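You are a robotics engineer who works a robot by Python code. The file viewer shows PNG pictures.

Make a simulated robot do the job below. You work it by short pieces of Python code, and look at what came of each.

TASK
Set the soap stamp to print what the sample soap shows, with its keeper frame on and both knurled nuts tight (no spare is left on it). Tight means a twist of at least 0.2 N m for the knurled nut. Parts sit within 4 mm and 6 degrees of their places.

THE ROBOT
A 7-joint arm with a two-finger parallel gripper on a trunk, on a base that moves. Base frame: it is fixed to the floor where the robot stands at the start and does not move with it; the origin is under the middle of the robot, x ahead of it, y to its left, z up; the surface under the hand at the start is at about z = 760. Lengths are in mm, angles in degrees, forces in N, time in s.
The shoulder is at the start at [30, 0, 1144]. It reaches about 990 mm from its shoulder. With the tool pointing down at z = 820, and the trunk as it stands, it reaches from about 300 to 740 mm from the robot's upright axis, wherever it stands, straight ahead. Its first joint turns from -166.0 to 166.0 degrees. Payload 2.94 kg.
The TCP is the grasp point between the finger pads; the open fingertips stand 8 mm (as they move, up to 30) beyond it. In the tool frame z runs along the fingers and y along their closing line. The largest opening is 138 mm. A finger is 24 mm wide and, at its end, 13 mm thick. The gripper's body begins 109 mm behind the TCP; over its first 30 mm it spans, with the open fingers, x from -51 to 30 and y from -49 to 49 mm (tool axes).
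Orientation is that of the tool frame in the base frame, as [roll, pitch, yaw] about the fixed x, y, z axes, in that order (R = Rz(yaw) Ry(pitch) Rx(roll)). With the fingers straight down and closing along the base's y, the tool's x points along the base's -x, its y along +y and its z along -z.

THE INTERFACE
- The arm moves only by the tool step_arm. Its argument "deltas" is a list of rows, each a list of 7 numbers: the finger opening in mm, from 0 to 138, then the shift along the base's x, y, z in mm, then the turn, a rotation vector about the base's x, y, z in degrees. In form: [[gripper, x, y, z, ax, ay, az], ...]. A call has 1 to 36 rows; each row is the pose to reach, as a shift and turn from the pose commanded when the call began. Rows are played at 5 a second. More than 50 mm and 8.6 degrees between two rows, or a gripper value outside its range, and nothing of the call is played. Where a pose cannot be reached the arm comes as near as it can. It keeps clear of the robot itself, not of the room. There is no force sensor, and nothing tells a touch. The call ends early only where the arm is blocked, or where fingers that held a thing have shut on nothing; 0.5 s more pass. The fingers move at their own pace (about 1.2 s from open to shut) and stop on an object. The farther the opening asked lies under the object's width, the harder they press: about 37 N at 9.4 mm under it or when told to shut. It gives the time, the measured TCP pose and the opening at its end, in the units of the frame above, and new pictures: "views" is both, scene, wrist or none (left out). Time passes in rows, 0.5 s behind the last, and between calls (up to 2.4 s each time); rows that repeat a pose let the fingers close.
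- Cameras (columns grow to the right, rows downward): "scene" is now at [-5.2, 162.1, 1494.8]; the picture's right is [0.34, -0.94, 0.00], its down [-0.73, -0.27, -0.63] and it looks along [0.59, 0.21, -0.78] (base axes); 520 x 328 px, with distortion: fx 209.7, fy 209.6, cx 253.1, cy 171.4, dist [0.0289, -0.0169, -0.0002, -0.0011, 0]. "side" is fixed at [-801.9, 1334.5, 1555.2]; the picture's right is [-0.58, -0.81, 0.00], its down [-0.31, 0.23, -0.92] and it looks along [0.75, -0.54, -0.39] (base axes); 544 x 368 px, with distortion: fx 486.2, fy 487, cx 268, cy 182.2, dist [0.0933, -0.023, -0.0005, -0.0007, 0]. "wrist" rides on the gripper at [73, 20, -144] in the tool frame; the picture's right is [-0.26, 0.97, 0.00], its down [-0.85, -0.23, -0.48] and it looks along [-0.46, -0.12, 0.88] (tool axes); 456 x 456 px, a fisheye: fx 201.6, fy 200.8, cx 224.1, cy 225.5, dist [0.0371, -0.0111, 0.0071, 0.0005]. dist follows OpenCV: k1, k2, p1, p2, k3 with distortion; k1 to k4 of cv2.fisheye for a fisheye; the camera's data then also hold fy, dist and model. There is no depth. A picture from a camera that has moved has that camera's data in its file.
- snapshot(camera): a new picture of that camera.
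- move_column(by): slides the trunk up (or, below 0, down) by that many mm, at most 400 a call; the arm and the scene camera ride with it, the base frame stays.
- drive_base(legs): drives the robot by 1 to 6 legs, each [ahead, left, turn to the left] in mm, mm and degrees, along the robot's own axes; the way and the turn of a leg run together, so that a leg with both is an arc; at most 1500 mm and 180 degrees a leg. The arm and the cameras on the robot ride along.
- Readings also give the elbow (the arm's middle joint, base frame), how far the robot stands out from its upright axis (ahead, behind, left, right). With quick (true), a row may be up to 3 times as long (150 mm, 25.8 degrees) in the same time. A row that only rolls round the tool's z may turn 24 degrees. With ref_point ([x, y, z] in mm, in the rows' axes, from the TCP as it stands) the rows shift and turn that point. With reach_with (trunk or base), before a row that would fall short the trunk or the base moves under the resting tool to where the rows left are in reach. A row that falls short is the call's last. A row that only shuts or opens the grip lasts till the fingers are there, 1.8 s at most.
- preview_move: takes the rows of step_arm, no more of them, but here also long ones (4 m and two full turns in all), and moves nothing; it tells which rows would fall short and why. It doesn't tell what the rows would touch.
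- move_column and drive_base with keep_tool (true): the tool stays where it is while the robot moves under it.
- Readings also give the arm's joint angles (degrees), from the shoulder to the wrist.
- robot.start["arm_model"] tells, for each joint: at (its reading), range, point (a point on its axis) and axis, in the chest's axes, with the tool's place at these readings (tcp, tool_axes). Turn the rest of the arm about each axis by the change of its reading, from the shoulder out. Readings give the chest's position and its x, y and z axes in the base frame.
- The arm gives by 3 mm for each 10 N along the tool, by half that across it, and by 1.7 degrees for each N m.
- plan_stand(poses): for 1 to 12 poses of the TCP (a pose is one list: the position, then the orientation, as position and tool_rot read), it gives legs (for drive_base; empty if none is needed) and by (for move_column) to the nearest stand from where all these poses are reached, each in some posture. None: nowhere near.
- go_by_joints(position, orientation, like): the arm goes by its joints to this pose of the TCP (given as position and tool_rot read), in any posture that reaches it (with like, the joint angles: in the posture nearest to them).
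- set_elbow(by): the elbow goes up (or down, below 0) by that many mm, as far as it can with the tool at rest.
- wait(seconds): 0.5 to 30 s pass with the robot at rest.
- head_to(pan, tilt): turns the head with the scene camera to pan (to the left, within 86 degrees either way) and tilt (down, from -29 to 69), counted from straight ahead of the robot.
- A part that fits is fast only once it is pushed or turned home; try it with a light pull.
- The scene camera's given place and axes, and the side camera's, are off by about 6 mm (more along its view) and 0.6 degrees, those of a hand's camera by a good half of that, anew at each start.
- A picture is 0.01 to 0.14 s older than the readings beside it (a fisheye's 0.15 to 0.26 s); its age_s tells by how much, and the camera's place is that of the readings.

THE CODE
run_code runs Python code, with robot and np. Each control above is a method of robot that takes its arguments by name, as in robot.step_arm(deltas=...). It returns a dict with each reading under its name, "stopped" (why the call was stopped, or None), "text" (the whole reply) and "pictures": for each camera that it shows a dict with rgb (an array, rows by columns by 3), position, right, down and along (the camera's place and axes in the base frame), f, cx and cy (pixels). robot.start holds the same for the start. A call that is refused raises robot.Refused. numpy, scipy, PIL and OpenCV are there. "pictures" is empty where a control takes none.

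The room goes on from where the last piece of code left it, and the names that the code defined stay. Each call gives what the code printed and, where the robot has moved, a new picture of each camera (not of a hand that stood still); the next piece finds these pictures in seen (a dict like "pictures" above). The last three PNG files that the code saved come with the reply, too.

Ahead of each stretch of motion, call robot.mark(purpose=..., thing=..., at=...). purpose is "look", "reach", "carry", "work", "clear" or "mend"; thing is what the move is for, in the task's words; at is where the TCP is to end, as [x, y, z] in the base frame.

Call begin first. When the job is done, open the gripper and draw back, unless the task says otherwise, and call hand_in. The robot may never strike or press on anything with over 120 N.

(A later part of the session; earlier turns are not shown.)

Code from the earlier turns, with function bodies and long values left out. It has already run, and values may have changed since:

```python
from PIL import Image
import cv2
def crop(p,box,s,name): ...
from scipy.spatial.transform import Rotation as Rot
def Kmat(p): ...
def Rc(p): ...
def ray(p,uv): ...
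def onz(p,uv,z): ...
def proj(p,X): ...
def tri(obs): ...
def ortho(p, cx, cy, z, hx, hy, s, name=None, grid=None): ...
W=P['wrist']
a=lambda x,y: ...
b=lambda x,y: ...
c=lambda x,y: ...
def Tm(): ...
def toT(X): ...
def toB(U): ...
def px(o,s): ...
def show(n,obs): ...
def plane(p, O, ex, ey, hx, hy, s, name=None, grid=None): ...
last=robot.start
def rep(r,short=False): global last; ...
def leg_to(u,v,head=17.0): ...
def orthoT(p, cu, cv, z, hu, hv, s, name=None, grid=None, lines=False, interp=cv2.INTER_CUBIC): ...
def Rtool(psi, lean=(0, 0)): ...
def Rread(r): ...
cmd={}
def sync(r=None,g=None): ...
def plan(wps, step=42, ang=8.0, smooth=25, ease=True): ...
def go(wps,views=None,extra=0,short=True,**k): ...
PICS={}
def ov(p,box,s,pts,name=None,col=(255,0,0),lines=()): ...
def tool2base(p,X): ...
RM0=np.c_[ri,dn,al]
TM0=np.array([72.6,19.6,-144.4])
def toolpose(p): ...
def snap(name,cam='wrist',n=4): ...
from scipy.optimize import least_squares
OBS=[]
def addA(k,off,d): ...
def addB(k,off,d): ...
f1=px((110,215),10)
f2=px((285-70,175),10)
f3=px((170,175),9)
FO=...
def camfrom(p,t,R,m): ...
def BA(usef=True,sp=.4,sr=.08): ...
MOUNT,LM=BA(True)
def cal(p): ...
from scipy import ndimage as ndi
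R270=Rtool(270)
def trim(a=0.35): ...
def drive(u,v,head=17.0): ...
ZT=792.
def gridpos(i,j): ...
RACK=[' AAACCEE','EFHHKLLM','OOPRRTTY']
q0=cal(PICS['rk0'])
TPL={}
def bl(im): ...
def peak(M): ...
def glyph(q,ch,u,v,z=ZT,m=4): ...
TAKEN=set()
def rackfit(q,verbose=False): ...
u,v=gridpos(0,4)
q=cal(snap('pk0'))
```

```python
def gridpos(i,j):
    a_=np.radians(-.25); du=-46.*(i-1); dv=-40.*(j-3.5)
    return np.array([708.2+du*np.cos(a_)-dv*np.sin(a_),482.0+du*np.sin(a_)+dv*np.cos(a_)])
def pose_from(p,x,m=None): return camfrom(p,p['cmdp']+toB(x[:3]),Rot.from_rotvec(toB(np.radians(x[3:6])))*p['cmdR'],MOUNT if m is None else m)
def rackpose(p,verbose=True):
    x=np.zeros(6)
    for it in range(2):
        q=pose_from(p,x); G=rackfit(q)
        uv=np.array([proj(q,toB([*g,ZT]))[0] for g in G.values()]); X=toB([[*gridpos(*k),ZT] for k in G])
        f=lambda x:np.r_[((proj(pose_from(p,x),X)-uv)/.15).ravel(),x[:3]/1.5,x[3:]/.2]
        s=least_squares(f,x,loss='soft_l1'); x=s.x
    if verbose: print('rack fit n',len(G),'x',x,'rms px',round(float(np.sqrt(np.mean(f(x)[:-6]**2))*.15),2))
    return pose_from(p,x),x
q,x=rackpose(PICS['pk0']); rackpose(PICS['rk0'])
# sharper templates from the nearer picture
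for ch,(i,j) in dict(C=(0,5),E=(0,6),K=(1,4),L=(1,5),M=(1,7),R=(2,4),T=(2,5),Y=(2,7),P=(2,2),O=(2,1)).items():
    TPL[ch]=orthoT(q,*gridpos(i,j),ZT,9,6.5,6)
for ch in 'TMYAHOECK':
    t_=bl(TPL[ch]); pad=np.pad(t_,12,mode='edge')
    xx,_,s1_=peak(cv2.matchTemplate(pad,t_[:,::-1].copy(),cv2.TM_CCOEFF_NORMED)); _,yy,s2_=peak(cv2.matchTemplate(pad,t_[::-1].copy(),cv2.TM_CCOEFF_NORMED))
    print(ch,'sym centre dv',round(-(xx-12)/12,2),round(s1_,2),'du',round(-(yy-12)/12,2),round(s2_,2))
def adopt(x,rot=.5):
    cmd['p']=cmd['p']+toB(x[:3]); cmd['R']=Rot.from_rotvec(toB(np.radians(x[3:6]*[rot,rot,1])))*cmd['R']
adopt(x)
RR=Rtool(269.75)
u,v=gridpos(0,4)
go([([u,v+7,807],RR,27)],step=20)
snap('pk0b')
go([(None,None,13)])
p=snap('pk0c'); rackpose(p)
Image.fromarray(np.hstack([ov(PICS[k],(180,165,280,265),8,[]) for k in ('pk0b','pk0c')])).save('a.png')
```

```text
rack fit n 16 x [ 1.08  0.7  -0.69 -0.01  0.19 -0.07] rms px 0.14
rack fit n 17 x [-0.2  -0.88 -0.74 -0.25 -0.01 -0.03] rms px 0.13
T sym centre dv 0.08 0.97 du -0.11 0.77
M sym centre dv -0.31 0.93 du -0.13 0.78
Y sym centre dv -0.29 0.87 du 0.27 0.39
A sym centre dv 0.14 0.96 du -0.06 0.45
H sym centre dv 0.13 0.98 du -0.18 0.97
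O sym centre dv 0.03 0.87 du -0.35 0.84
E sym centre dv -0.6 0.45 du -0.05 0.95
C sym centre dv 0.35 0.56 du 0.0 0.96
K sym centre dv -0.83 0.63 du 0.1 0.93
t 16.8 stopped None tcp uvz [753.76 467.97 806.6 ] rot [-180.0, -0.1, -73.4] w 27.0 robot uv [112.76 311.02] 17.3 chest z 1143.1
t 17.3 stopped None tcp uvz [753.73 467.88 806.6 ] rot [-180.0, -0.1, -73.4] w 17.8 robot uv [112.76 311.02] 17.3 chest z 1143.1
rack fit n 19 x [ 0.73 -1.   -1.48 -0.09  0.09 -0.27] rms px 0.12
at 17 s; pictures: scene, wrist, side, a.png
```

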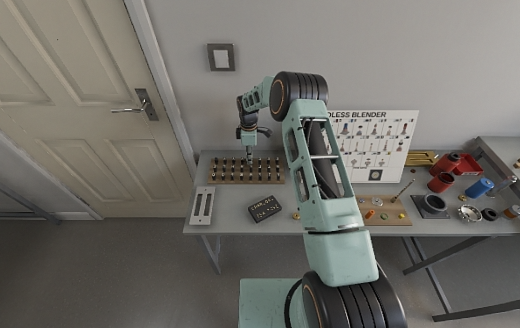

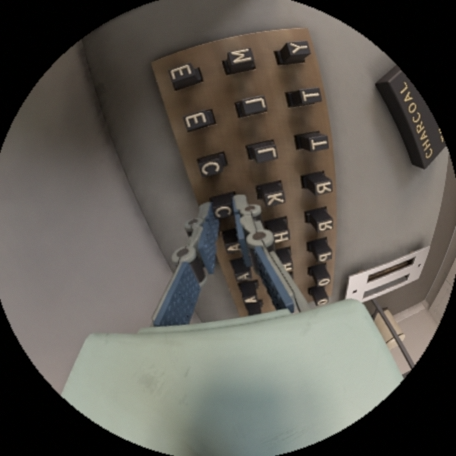

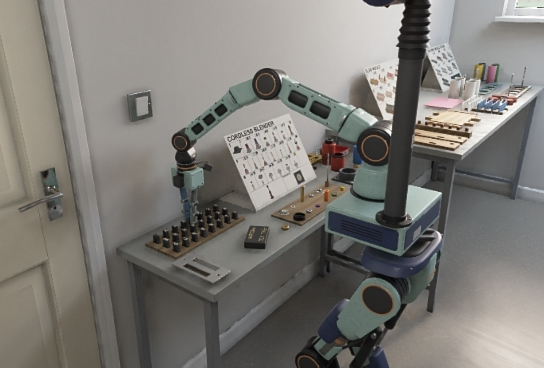

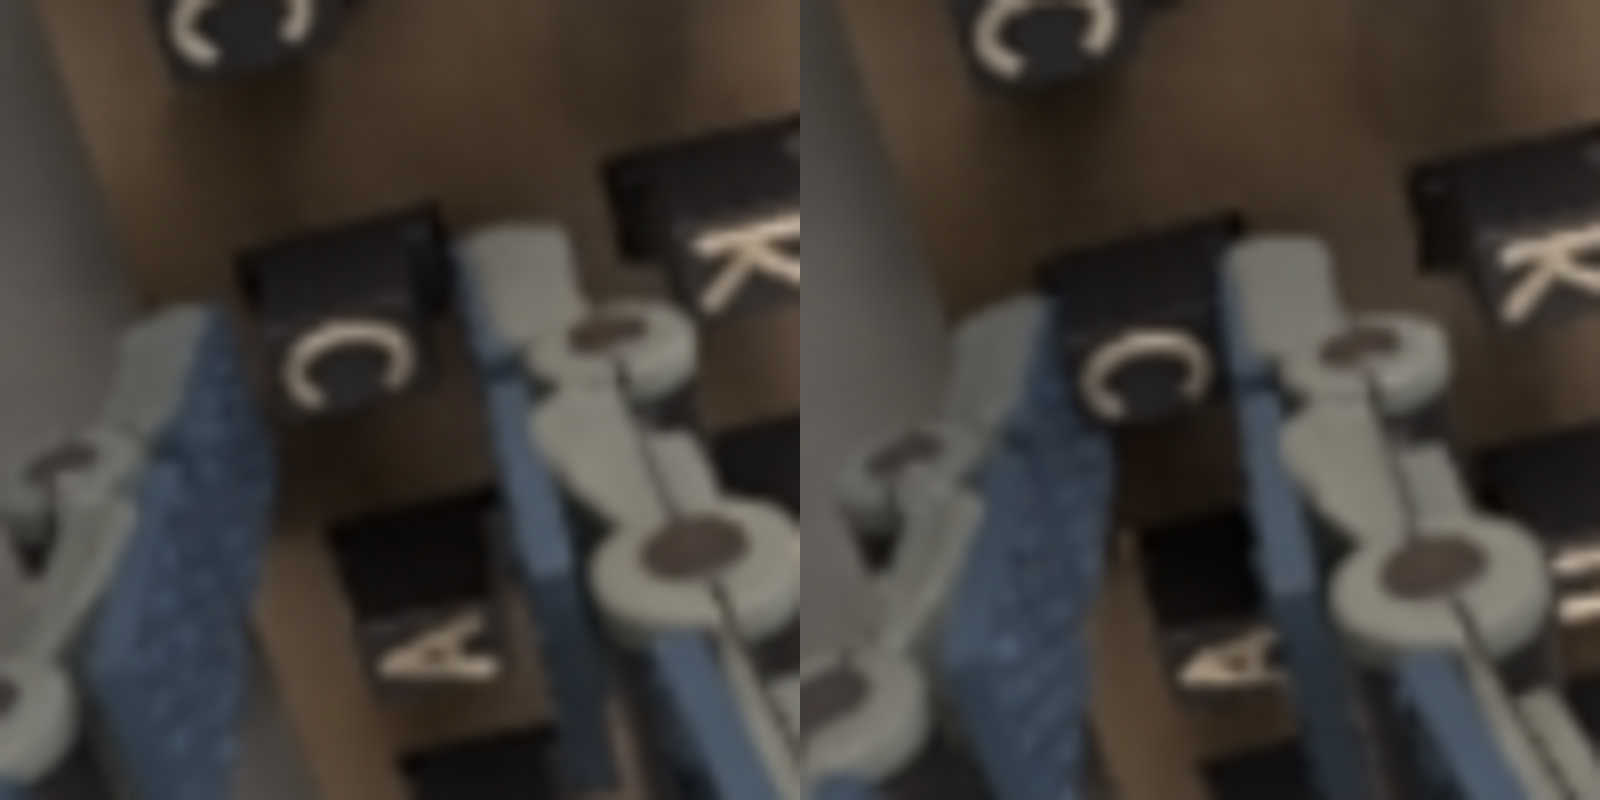

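```python
snap('pk0d')
for k in ('pk0b','pk0c','pk0d'):
    q,x=rackpose(PICS[k]); t,R=toolpose(PICS[k]); g,sc=glyph(q,'C',*gridpos(0,4))
    print(k,PICS[k]['age_s'],'cam-derived',toT(t),R.as_euler('xyz',degrees=True),'fit',toT(q['t']),q['R'].as_euler('xyz',degrees=True),'C',g-gridpos(0,4),'in tool',q['R'].inv().apply(toB([*g,ZT])-q['t']))
print(toT(cmd['p']))
```

```text
rack fit n 19 x [ 0.67  0.01 -1.15 -0.11  0.17 -0.24] rms px 0.08
pk0b 0.174 cam-derived [752.87 468.63 807.2 ] [179.93  -0.06 -73.42] fit [754.78 468.81 805.85] [179.83  -0.11 -73.49] C [-0.07  0.04] in tool [ 6.94  0.63 13.87]
rack fit n 19 x [ 0.73 -1.   -1.48 -0.09  0.09 -0.27] rms px 0.12
pk0c 0.192 cam-derived [752.87 468.53 807.3 ] [179.94  -0.07 -73.43] fit [754.84 467.79 805.52] [179.91  -0.09 -73.52] C [ 0.44 -0.03] in tool [ 6.    0.21 13.53]
rack fit n 19 x [ 0.73 -1.   -1.48 -0.09  0.08 -0.26] rms px 0.12
pk0d 0.192 cam-derived [752.87 468.53 807.3 ] [179.94  -0.07 -73.43] fit [754.84 467.8  805.52] [179.92  -0.1  -73.51] C [ 0.44 -0.02] in tool [ 6.    0.21 13.54]
[754.11 468.8  807.  ]
at 17 s; pictures: none, as the robot has not moved
```

```python
q,x=rackpose(PICS['pk0d']); HELD=dict(ch='C',z=13.5)
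robot.mark(purpose='carry',thing='type C',at=list(toB([795.5,-358,807])))
u,v,z=toT(cmd['p'])
go([([u,v,870],None,None),([680,265,950],R270,None)]); trim()
snap('c0a',n=2)
drive(120,-160)
go([([765,-300,925],R270,None),([792,-355,880],None,None),([795,-358,835],None,None)],extra=1,short=False); trim()
p=snap('pl0',n=6); q=pose_from(p,np.zeros(6)); print(toT(q['t']),toT(cal(p)['t']))
orthoT(q,776,-322,772,70,100,8,'a.png',grid=10)
crop(p,(160,130,290,260),7,'b.png')
```

```text
rack fit n 19 x [ 0.73 -1.   -1.48 -0.09  0.08 -0.26] rms px 0.12
t 19.6 stopped None tcp uvz [679.23 263.53 950.4 ] rot [-179.9, 0.2, -72.9] w 17.8 robot uv [112.79 311.12] 17.3 chest z 1143.0
t 24.1 stopped None tcp uvz [ 688.5  -211.33  949.6 ] rot [-179.9, 0.2, -72.8] w 17.8 robot uv [ 123.22 -165.77] 17.3 chest z 1142.5
t 26.0 stopped None tcp uvz [ 794.11 -354.99  836.  ] rot [-179.9, 0.1, -72.8] w 17.8 robot uv [ 123.18 -165.55] 17.3 chest z 1144.4
  joints [22.9, 68.6, 13.6, 51.1, -14.2, 61.5, -100.9] elbow [ 479.31 -285.72 1245.2 ]
[ 794.69 -356.95  835.35] [ 793.6  -357.05  836.46]
at 26 s; pictures: scene, wrist, side, a.png, b.png
```

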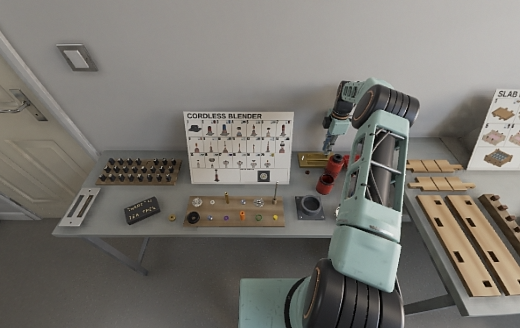

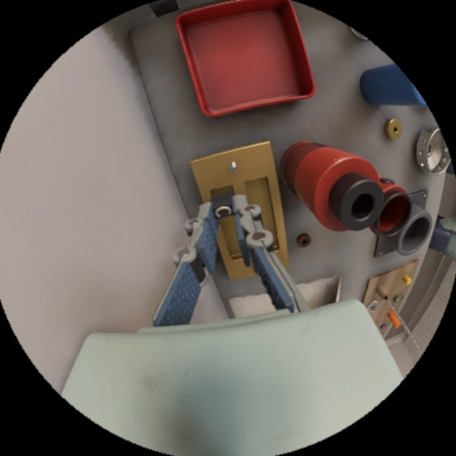

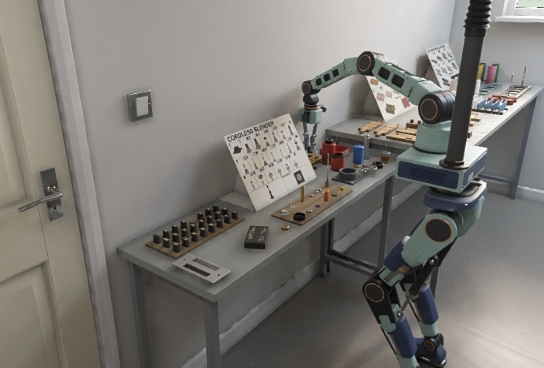

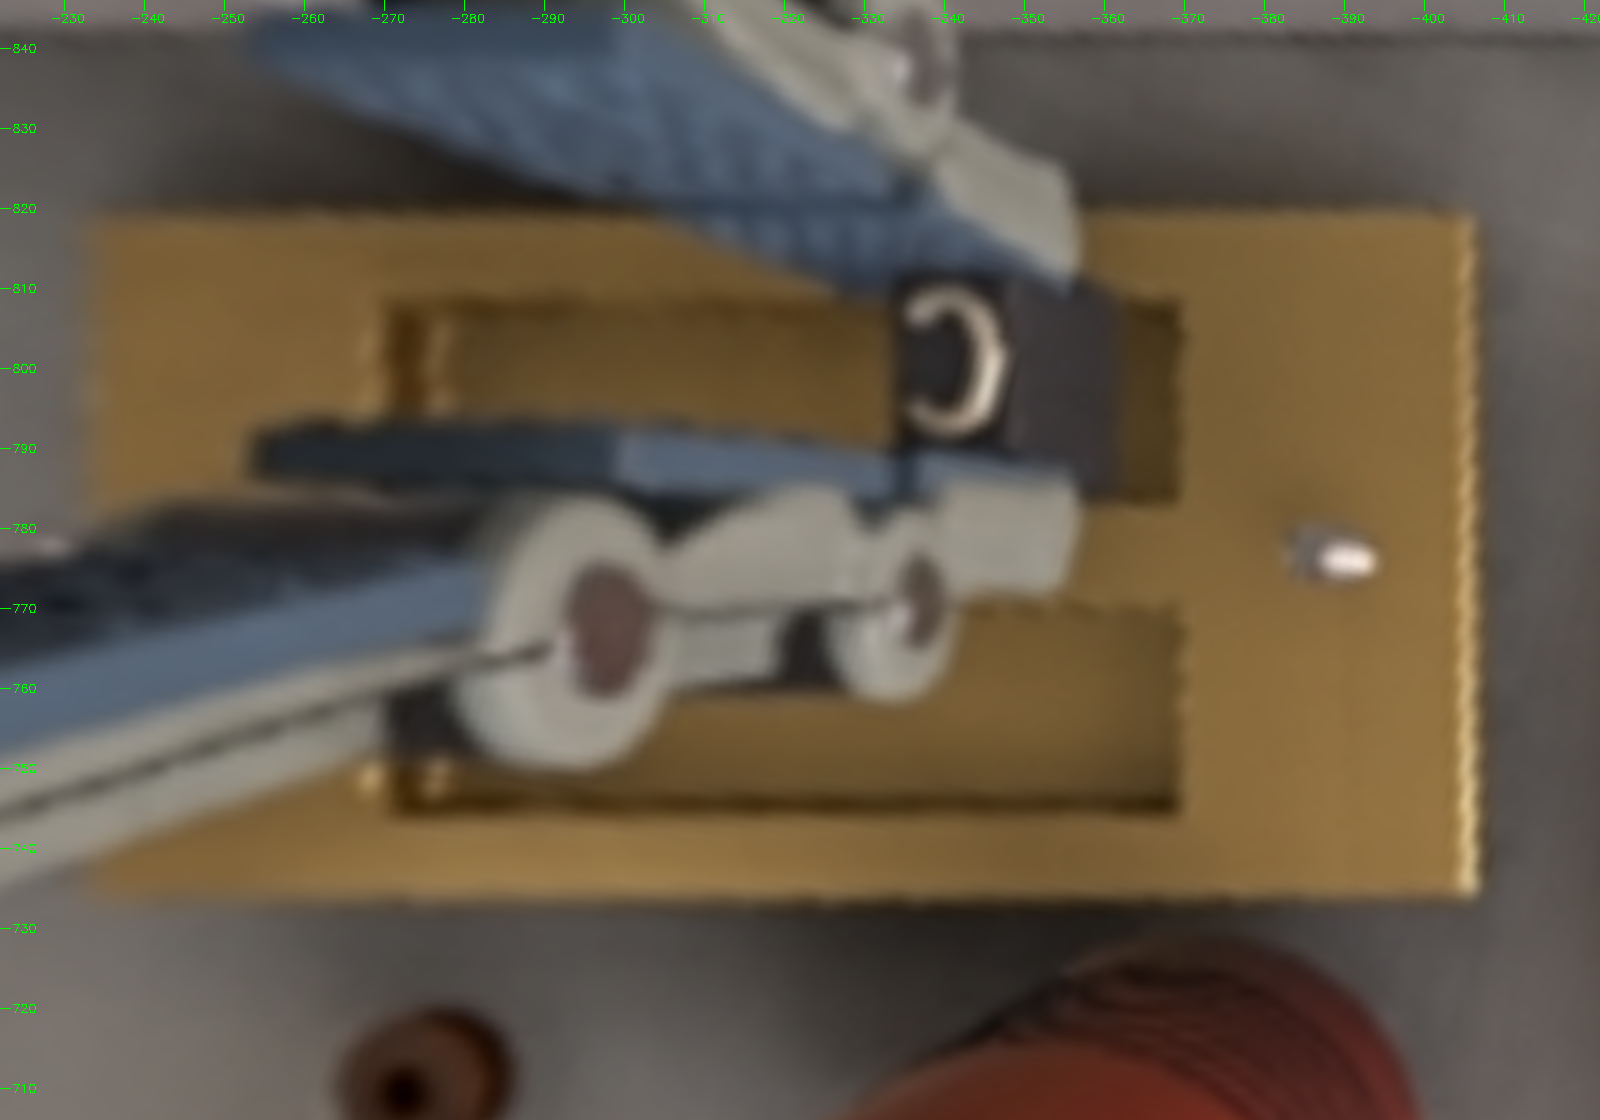

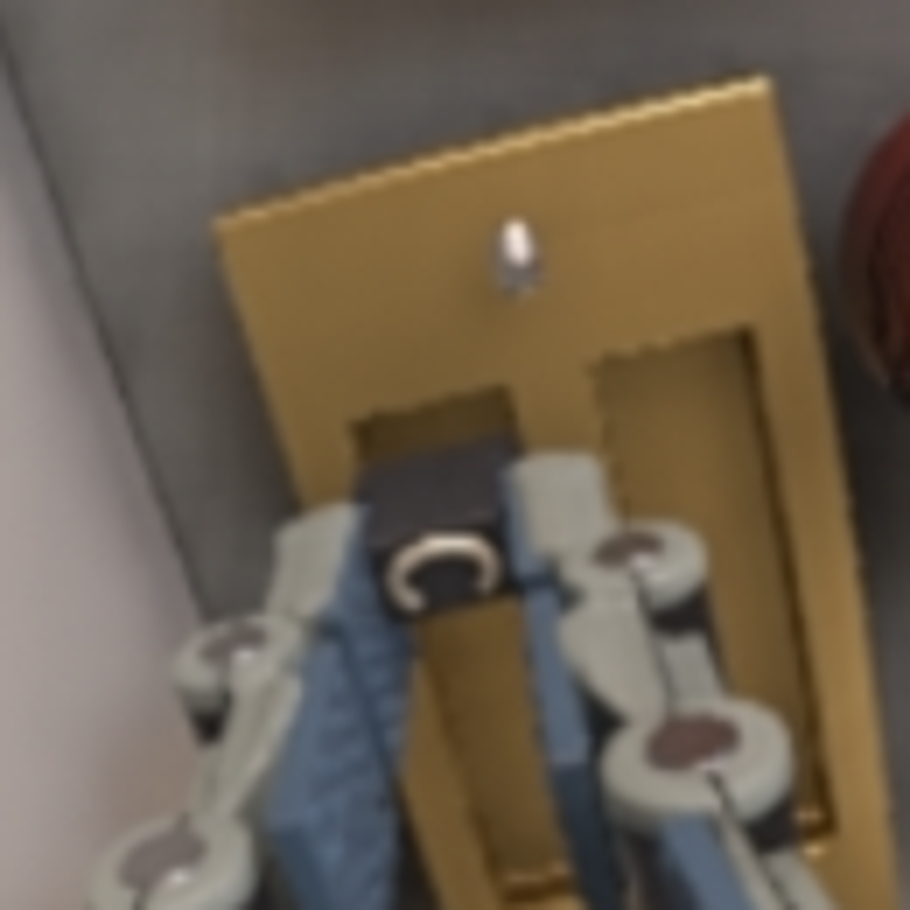

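```python
def toolcam(p): return camfrom(p,np.zeros(3),Rot.identity(),MOUNT)
ims=[]
for k in ('pk0b','c0a','pl0'):
    im=plane(toolcam(PICS[k]),[12 if k!='pk0b' else 12.9,0,28],[0,1,0],[0,0,1],22,30,12,grid=5)
    ims.append(np.clip((im/255.)**.7*300,0,255).astype(np.uint8))
Image.fromarray(np.hstack(ims)).save('a.png')
def sample(q,U,wt):
    uv=proj(q,toB(U.reshape(-1,3))); g=q['rgb'].astype(np.float32)@np.array(wt,np.float32)
    return ndi.map_coordinates(g,[uv[:,1],uv[:,0]],order=3,mode='nearest').reshape(U.shape[:-1])
def edge(q,ax,c,lo,hi,sign,z=772,w=3.,wt=(.6,.4,0)):
    # edge at coordinate c of bench axis ax, running lo..hi along the other; sign of the brightness step toward +ax
    d=np.arange(-w,w+.01,.1); al_=np.linspace(lo,hi,max(3,int(abs(hi-lo)*2)))
    U=np.zeros((len(d),len(al_),3));U[...,ax]=c+d[:,None];U[...,1-ax]=al_[None];U[...,2]=z
    pr=sample(q,U,wt).mean(1); g=sign*ndi.gaussian_filter1d(pr,4,order=1,mode='nearest')*10
    i=int(np.argmax(g))
    if i in(0,len(d)-1): return np.nan,0
    return c+d[i]+.1*.5*(g[i-1]-g[i+1])/(g[i-1]-2*g[i]+g[i+1]),g[i]
for k in ('pl0','st0'):
    q=pose_from(PICS[k],np.zeros(6)) if k=='pl0' else cal(PICS[k]); print(k)
    for n,ax,c_,segs,sg in [('back outer',0,819.3,[(-402,-385),(-385,-365),(-290,-270),(-270,-245)],-1),('front outer',0,733.8,[(-402,-370),(-370,-330),(-330,-290),(-290,-245)],1),
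      ('back ch far',0,808.6,[(-368,-364),(-310,-295),(-295,-282)],1),('back ch near',0,783,[(-368,-362)],-1),('front ch far',0,770,[(-366,-357),(-357,-345)],1),('front ch near',0,744.3,[(-367,-345),(-345,-315),(-315,-282)],-1),
      ('right end',1,-370,[(786,806),(747,767)],-1),('left end',1,-270.5,[(796,806),(746,750)],1),('right outer',1,-407,[(738,775),(775,815)],1),('left outer',1,-234,[(790,815)],-1)]:
        print(' ',n,[tuple(np.round(edge(q,ax,c_,lo,hi,sg),2).tolist()) for lo,hi in segs])
def inhand(p,ch,z=13.5):
    q=pose_from(p,np.zeros(6)); c0=toT(q['t']+q['R'].apply([6.5,0,z]))
    g,sc=glyph(q,ch,c0[0],c0[1],z=c0[2]); return q['R'].inv().apply(toB([*g,c0[2]])-q['t']),sc
for k in ('pk0d','c0a','pl0'): print(k,inhand(PICS[k],'C'))
```

```text
pl0
  back outer [(819.44, 18.39), (819.57, 18.93), (819.23, 21.58), (819.25, 17.97)]
  front outer [(733.91, 24.76), (733.67, 29.45), (733.76, 25.86), (733.68, 14.82)]
  back ch far [(808.51, 19.34), (808.8, 6.34), (808.76, 11.55)]
  back ch near [(782.73, 21.75)]
  front ch far [(770.3, 10.41), (772.01, 14.77)]
  front ch near [(744.12, 22.02), (744.07, 24.44), (744.0, 24.19)]
  right end [(-369.6, 16.58), (-369.67, 16.54)]
  left end [(-270.17, 18.9), (-270.05, 27.94)]
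  right outer [(-406.47, 52.95), (-406.31, 35.82)]
  left outer [(-232.72, 2.74)]
st0
  back outer [(820.01, 19.05), (820.11, 19.01), (nan, 0.0), (821.81, 2.24)]
  front outer [(735.1, 27.54), (734.66, 24.96), (734.74, 17.14), (734.72, 8.1)]
  back ch far [(809.61, 14.36), (809.42, 16.71), (810.76, 8.54)]
  back ch near [(783.77, 18.95)]
  front ch far [(771.04, 16.74), (771.52, 15.45)]
  front ch near [(744.84, 15.84), (744.77, 10.3), (744.67, 7.62)]
  right end [(-371.22, 22.62), (-371.51, 24.32)]
  left end [(-271.91, 9.52), (-268.33, 0.77)]
  right outer [(-408.06, 36.23), (-407.76, 27.07)]
  left outer [(-235.02, 6.7)]
pk0d (array([ 6.01,  0.22, 13.5 ]), 0.8359068632125854)
c0a (array([ 6.07,  0.24, 13.5 ]), 0.8403692841529846)
pl0 (array([ 6.04,  0.3 , 13.5 ]), 0.8529443144798279)
at 26 s; pictures: a.png
```

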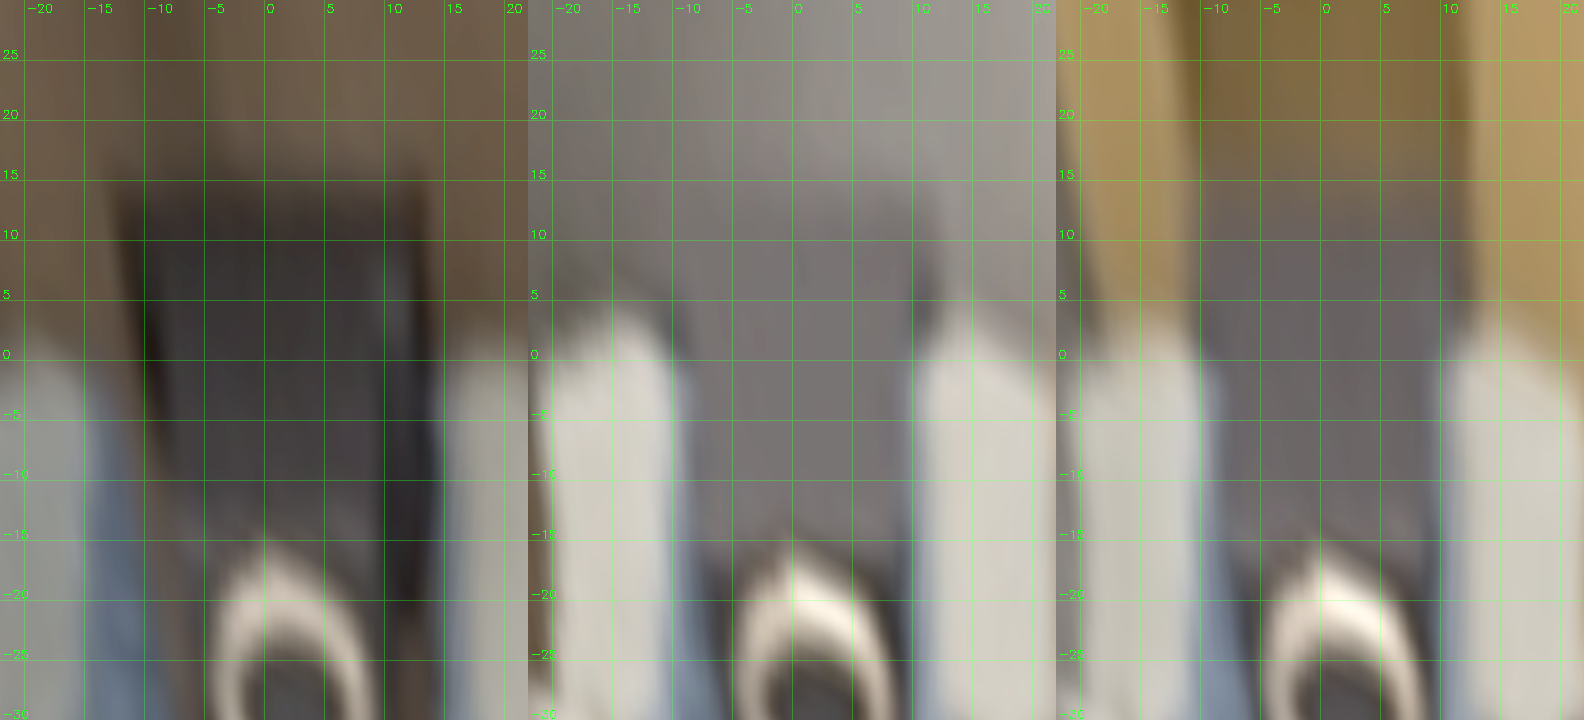

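```python
SU,SV,SZ=776.5,-320.,772.
EDG=[]
for c_,sg in((42.8,-1),(-42.8,1)):
    for v0 in np.arange(-82,80,12.): EDG.append((0,SU+c_,SV+v0,SV+v0+10,sg,'o'))
for c_,sg in((32.28,1),(6.25,-1),(-6.25,1),(-32.28,-1)):
    for v0 in np.arange(-47,44,8.): EDG.append((0,SU+c_,SV+v0,SV+v0+6,sg,'i'))
for c_,sg in((-49.75,-1),(49.75,1)):
    for u0 in(-30,-23,-16,9,16,23): EDG.append((1,SV+c_,SU+u0,SU+u0+7,sg,'i'))
for u0 in np.arange(-39,35,13.): EDG.append((1,SV-86.5,SU+u0,SU+u0+13,1,'r'))
def stampedges(q,w):
    out=[]
    for ax,c_,lo,hi,sg,kind in EDG:
        e,g=edge(q,ax,c_,lo,hi,sg,SZ,w)
        if not g>(9 if kind=='i' else 10): continue
        U=np.zeros((2,5,3));U[0,:,ax]=e+sg*2.2;U[1,:,ax]=e-sg*2.2;U[...,1-ax]=np.linspace(lo-1,hi+1,5);U[...,2]=SZ
        R_=sample(q,U,(1,0,0));B_=sample(q,U,(0,0,1)); rat=B_/np.maximum(R_,1)
        if rat[0].max()>.62: continue
        if kind=='i' and rat[1].max()>.6: continue
        if kind!='i' and (rat[1].max()>1.05 or R_[1].max()>R_[0].mean()): continue
        X=np.zeros(3);X[ax]=e;X[1-ax]=(lo+hi)/2;X[2]=SZ
        out.append((ax,c_,proj(q,toB(X))[0],kind))
    return out
_g={}
def sample(q,U,wt):
    key=(id(q['rgb']),tuple(wt))
    if key not in _g:
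        if len(_g)>40: _g.clear()
        _g[key]=(q['rgb'],ndi.spline_filter(q['rgb'].astype(np.float64)@np.array(wt,float),3))
    uv=proj(q,toB(U.reshape(-1,3)))
    return ndi.map_coordinates(_g[key][1],[uv[:,1],uv[:,0]],order=3,prefilter=False).reshape(U.shape[:-1])
def stamppose(p,verbose=True):
    x=np.zeros(6)
    for w_ in (6,2.5,1.5):
        E=stampedges(pose_from(p,x),w_); ax=np.array([e[0] for e in E]);c_=np.array([e[1] for e in E]);uv=np.array([e[2] for e in E]); sg=np.array([.4 if e[3]=='r' else .2 for e in E])
        f=lambda x:np.r_[(toT(onz(pose_from(p,x),uv,SZ))[np.arange(len(E)),ax]-c_)/sg,x[:2]/3,x[2]/1.2,x[3:5]/.15,x[5]/.5]
        x=least_squares(f,x,loss='soft_l1').x
    q=pose_from(p,x)
    if verbose: print('stamp fit n',(ax==0).sum(),(ax==1).sum(),'x',x,'rms',round(float(np.sqrt(np.mean((f(x)[:-6]*sg)**2))),2),'tcp',toT(q['t']))
    return q,x
q,x=stamppose(PICS['pl0']); adopt(x)
h,_=inhand(PICS['pl0'],'C')
def slot(r,k): return np.array([SU+(19.25 if r==0 else -19.25),SV+(k-3.5)*12.25-.2])
tu,tv=slot(0,0)
go([([tu+h[1],tv+h[0]+2,822],R270,None),([tu+h[1],tv+h[0]+2,810],None,None)],step=9,smooth=3,extra=1)
p=snap('pl0b'); q,x=stamppose(p); print(inhand(p,'C'), toT(q['t']+q['R'].apply(h))-[tu,tv,0])
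orthoT(q,776,-322,772,70,100,8,'a.png',grid=10)
```

```text
stamp fit n 37 13 x [-0.03 -0.1  -0.24  0.01  0.03 -0.14] rms 0.14 tcp [ 794.66 -357.05  835.11]
t 27.2 stopped None tcp uvz [ 794.58 -354.82  811.  ] rot [-179.9, 0.1, -72.8] w 17.8 robot uv [ 123.18 -165.55] 17.3 chest z 1144.4
stamp fit n 36 11 x [-0.28 -0.07  1.08 -0.04  0.06 -0.02] rms 0.19 tcp [ 795.77 -355.1   811.08]
(array([ 6.01,  0.28, 13.5 ]), 0.8631544709205627) [ -0.3    1.92 797.58]
at 27 s; pictures: scene, wrist, side, a.png
```

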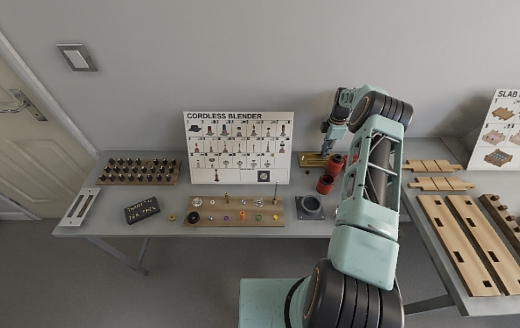

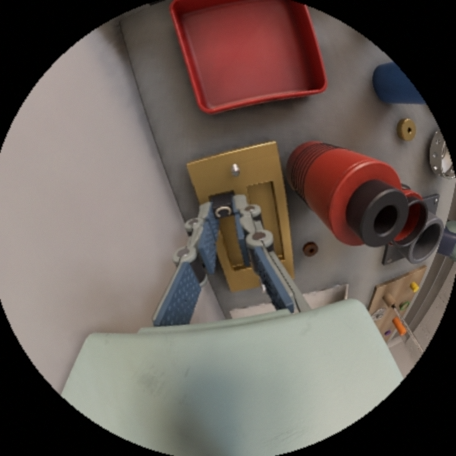

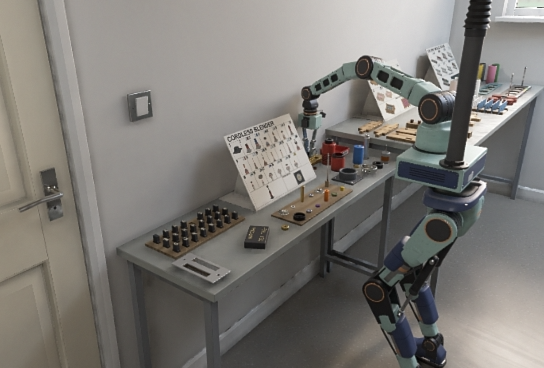

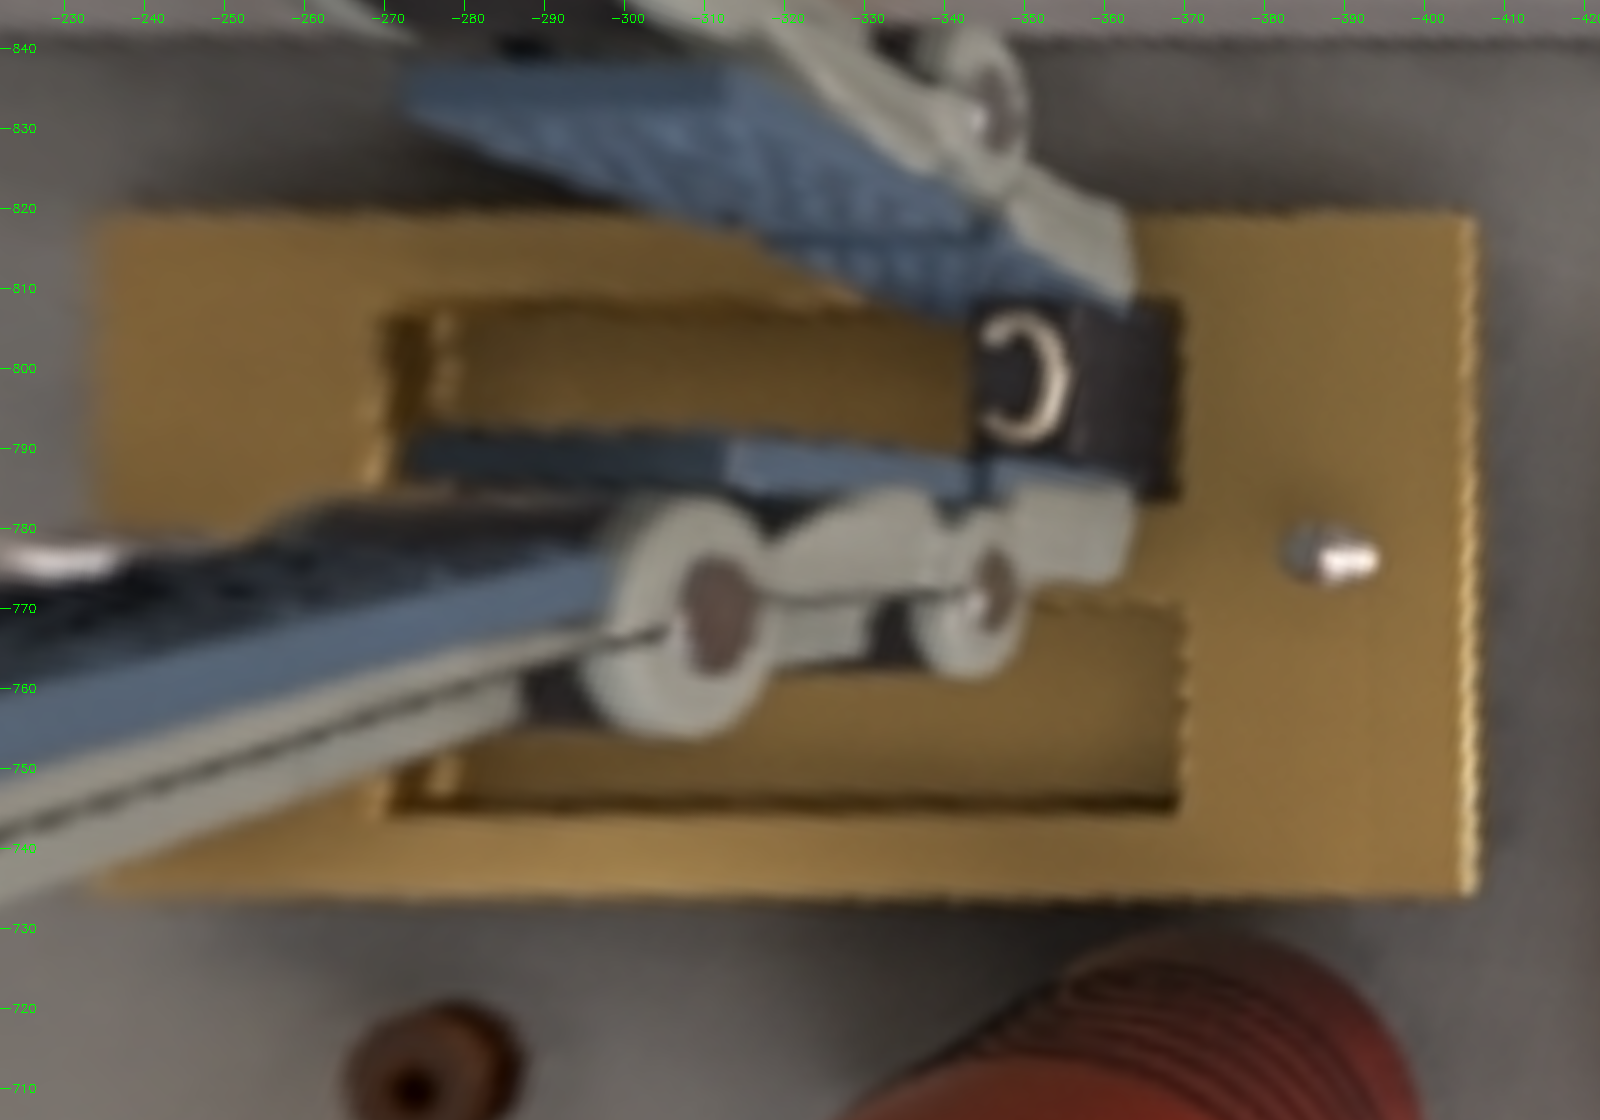

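```python
adopt(x*[1,1,.5,1,1,1])
go([([tu+h[1],tv+h[0],806.5],R270,None)],step=9,extra=1)
p=snap('pl0c'); q,x=stamppose(p); h,sc=inhand(p,'C'); print(h,sc,toT(q['t']+q['R'].apply(h))-[tu,tv,0])
orthoT(q,776,-322,772,70,100,8,'a.png',grid=10)
```

```text
t 27.7 stopped None tcp uvz [ 794.78 -355.19  811.  ] rot [-179.9, 0.3, -72.7] w 17.8 robot uv [ 123.18 -165.55] 17.3 chest z 1144.0
stamp fit n 38 12 x [-0.41  1.64  3.12  0.22  0.02  0.02] rms 0.2 tcp [ 795.64 -355.4   809.62]
[ 6.01  0.28 13.5 ] 0.8605319261550903 [ -0.39   1.72 796.09]
at 28 s; pictures: scene, wrist, side, a.png
```

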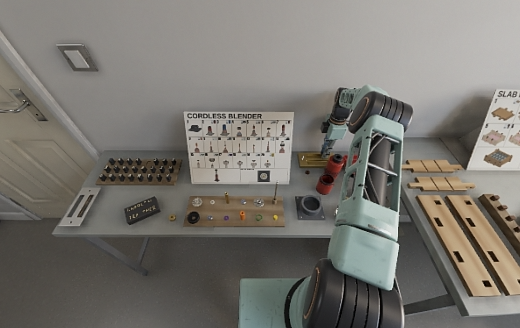

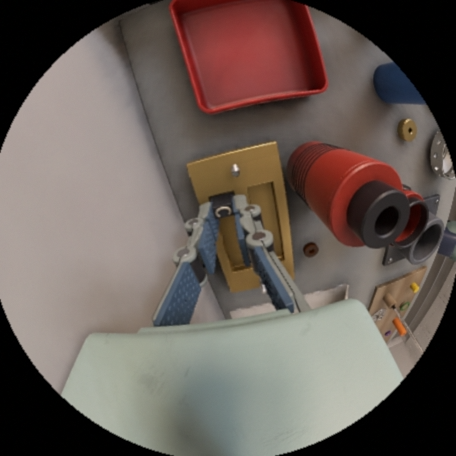

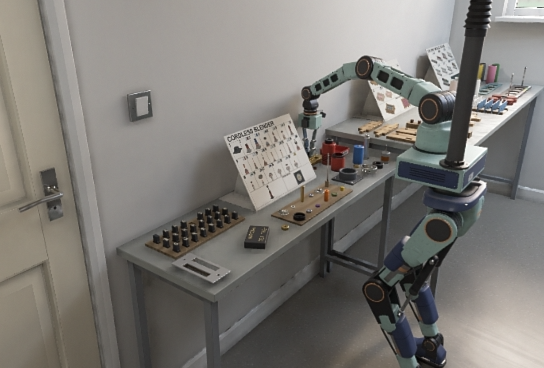

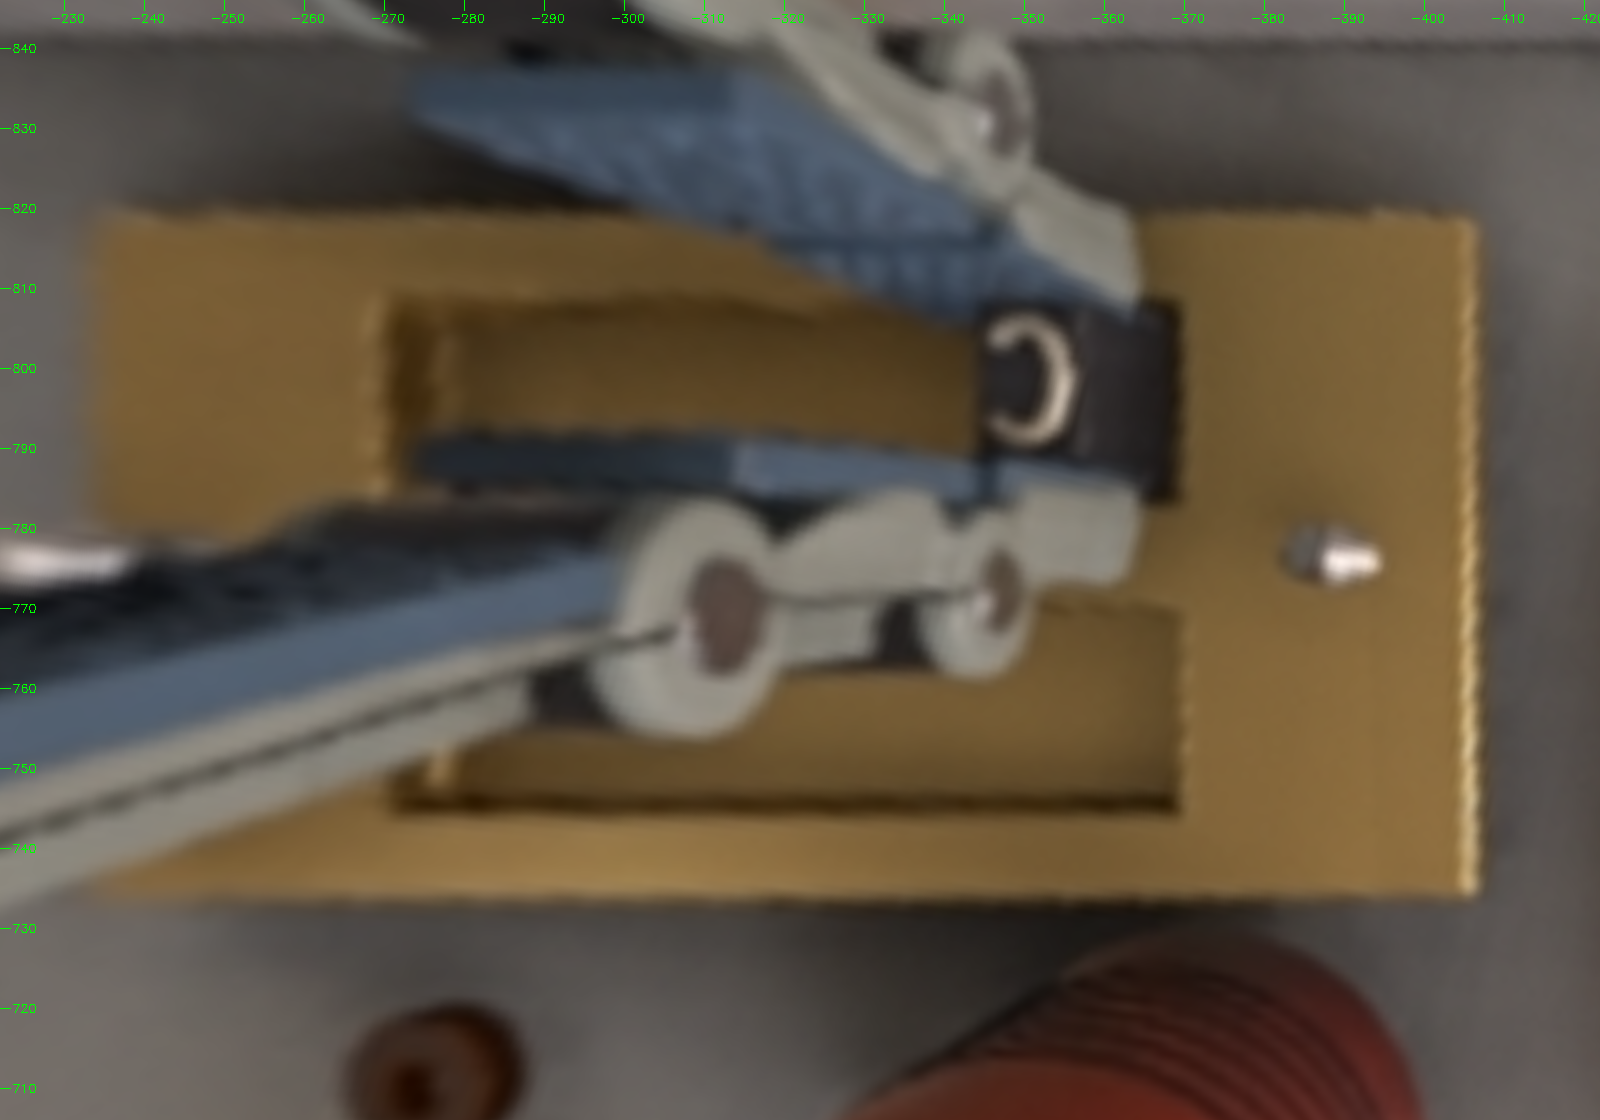

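```python
go([([tu+h[1]+.2,tv+h[0],811.0],R270,None)],step=9,extra=1)
p=snap('pl0d'); q,x=stamppose(p); h,sc=inhand(p,'C'); print(h,sc,toT(q['t']+q['R'].apply(h))-[tu,tv,0])
robot.mark(purpose='clear',thing='type C',at=list(toB([tu,tv+6,840])))
go([(None,None,26)])
p=snap('pl0e'); q,x=stamppose(p); print(glyph(q,'C',tu,tv,797.)[0]-[tu,tv])
orthoT(q,776,-322,797,70,100,8,'a.png',grid=10)
crop(p,(180,160,280,260),9,'b.png')
```

```text
t 28.4 stopped None tcp uvz [ 795.04 -358.1   811.6 ] rot [-179.9, 0.1, -72.8] w 17.8 robot uv [ 123.25 -165.67] 17.3 chest z 1143.7
stamp fit n 38 12 x [-0.58 -0.92 -1.18  0.08  0.08 -0.02] rms 0.2 tcp [ 795.65 -357.99  809.82]
[ 6.01  0.28 13.5 ] 0.8652955293655396 [ -0.4   -0.9  796.31]
t 29.0 stopped None tcp uvz [ 794.7  -357.15  810.1 ] rot [-179.9, 0.1, -72.8] w 26.3 robot uv [ 123.18 -165.55] 17.3 chest z 1143.8
stamp fit n 33 12 x [-0.47 -0.56 -0.13  0.04  0.07  0.04] rms 0.17 tcp [ 795.76 -357.63  810.87]
[-0.17 -1.15]
at 29 s; pictures: scene, wrist, side, a.png, b.png
```

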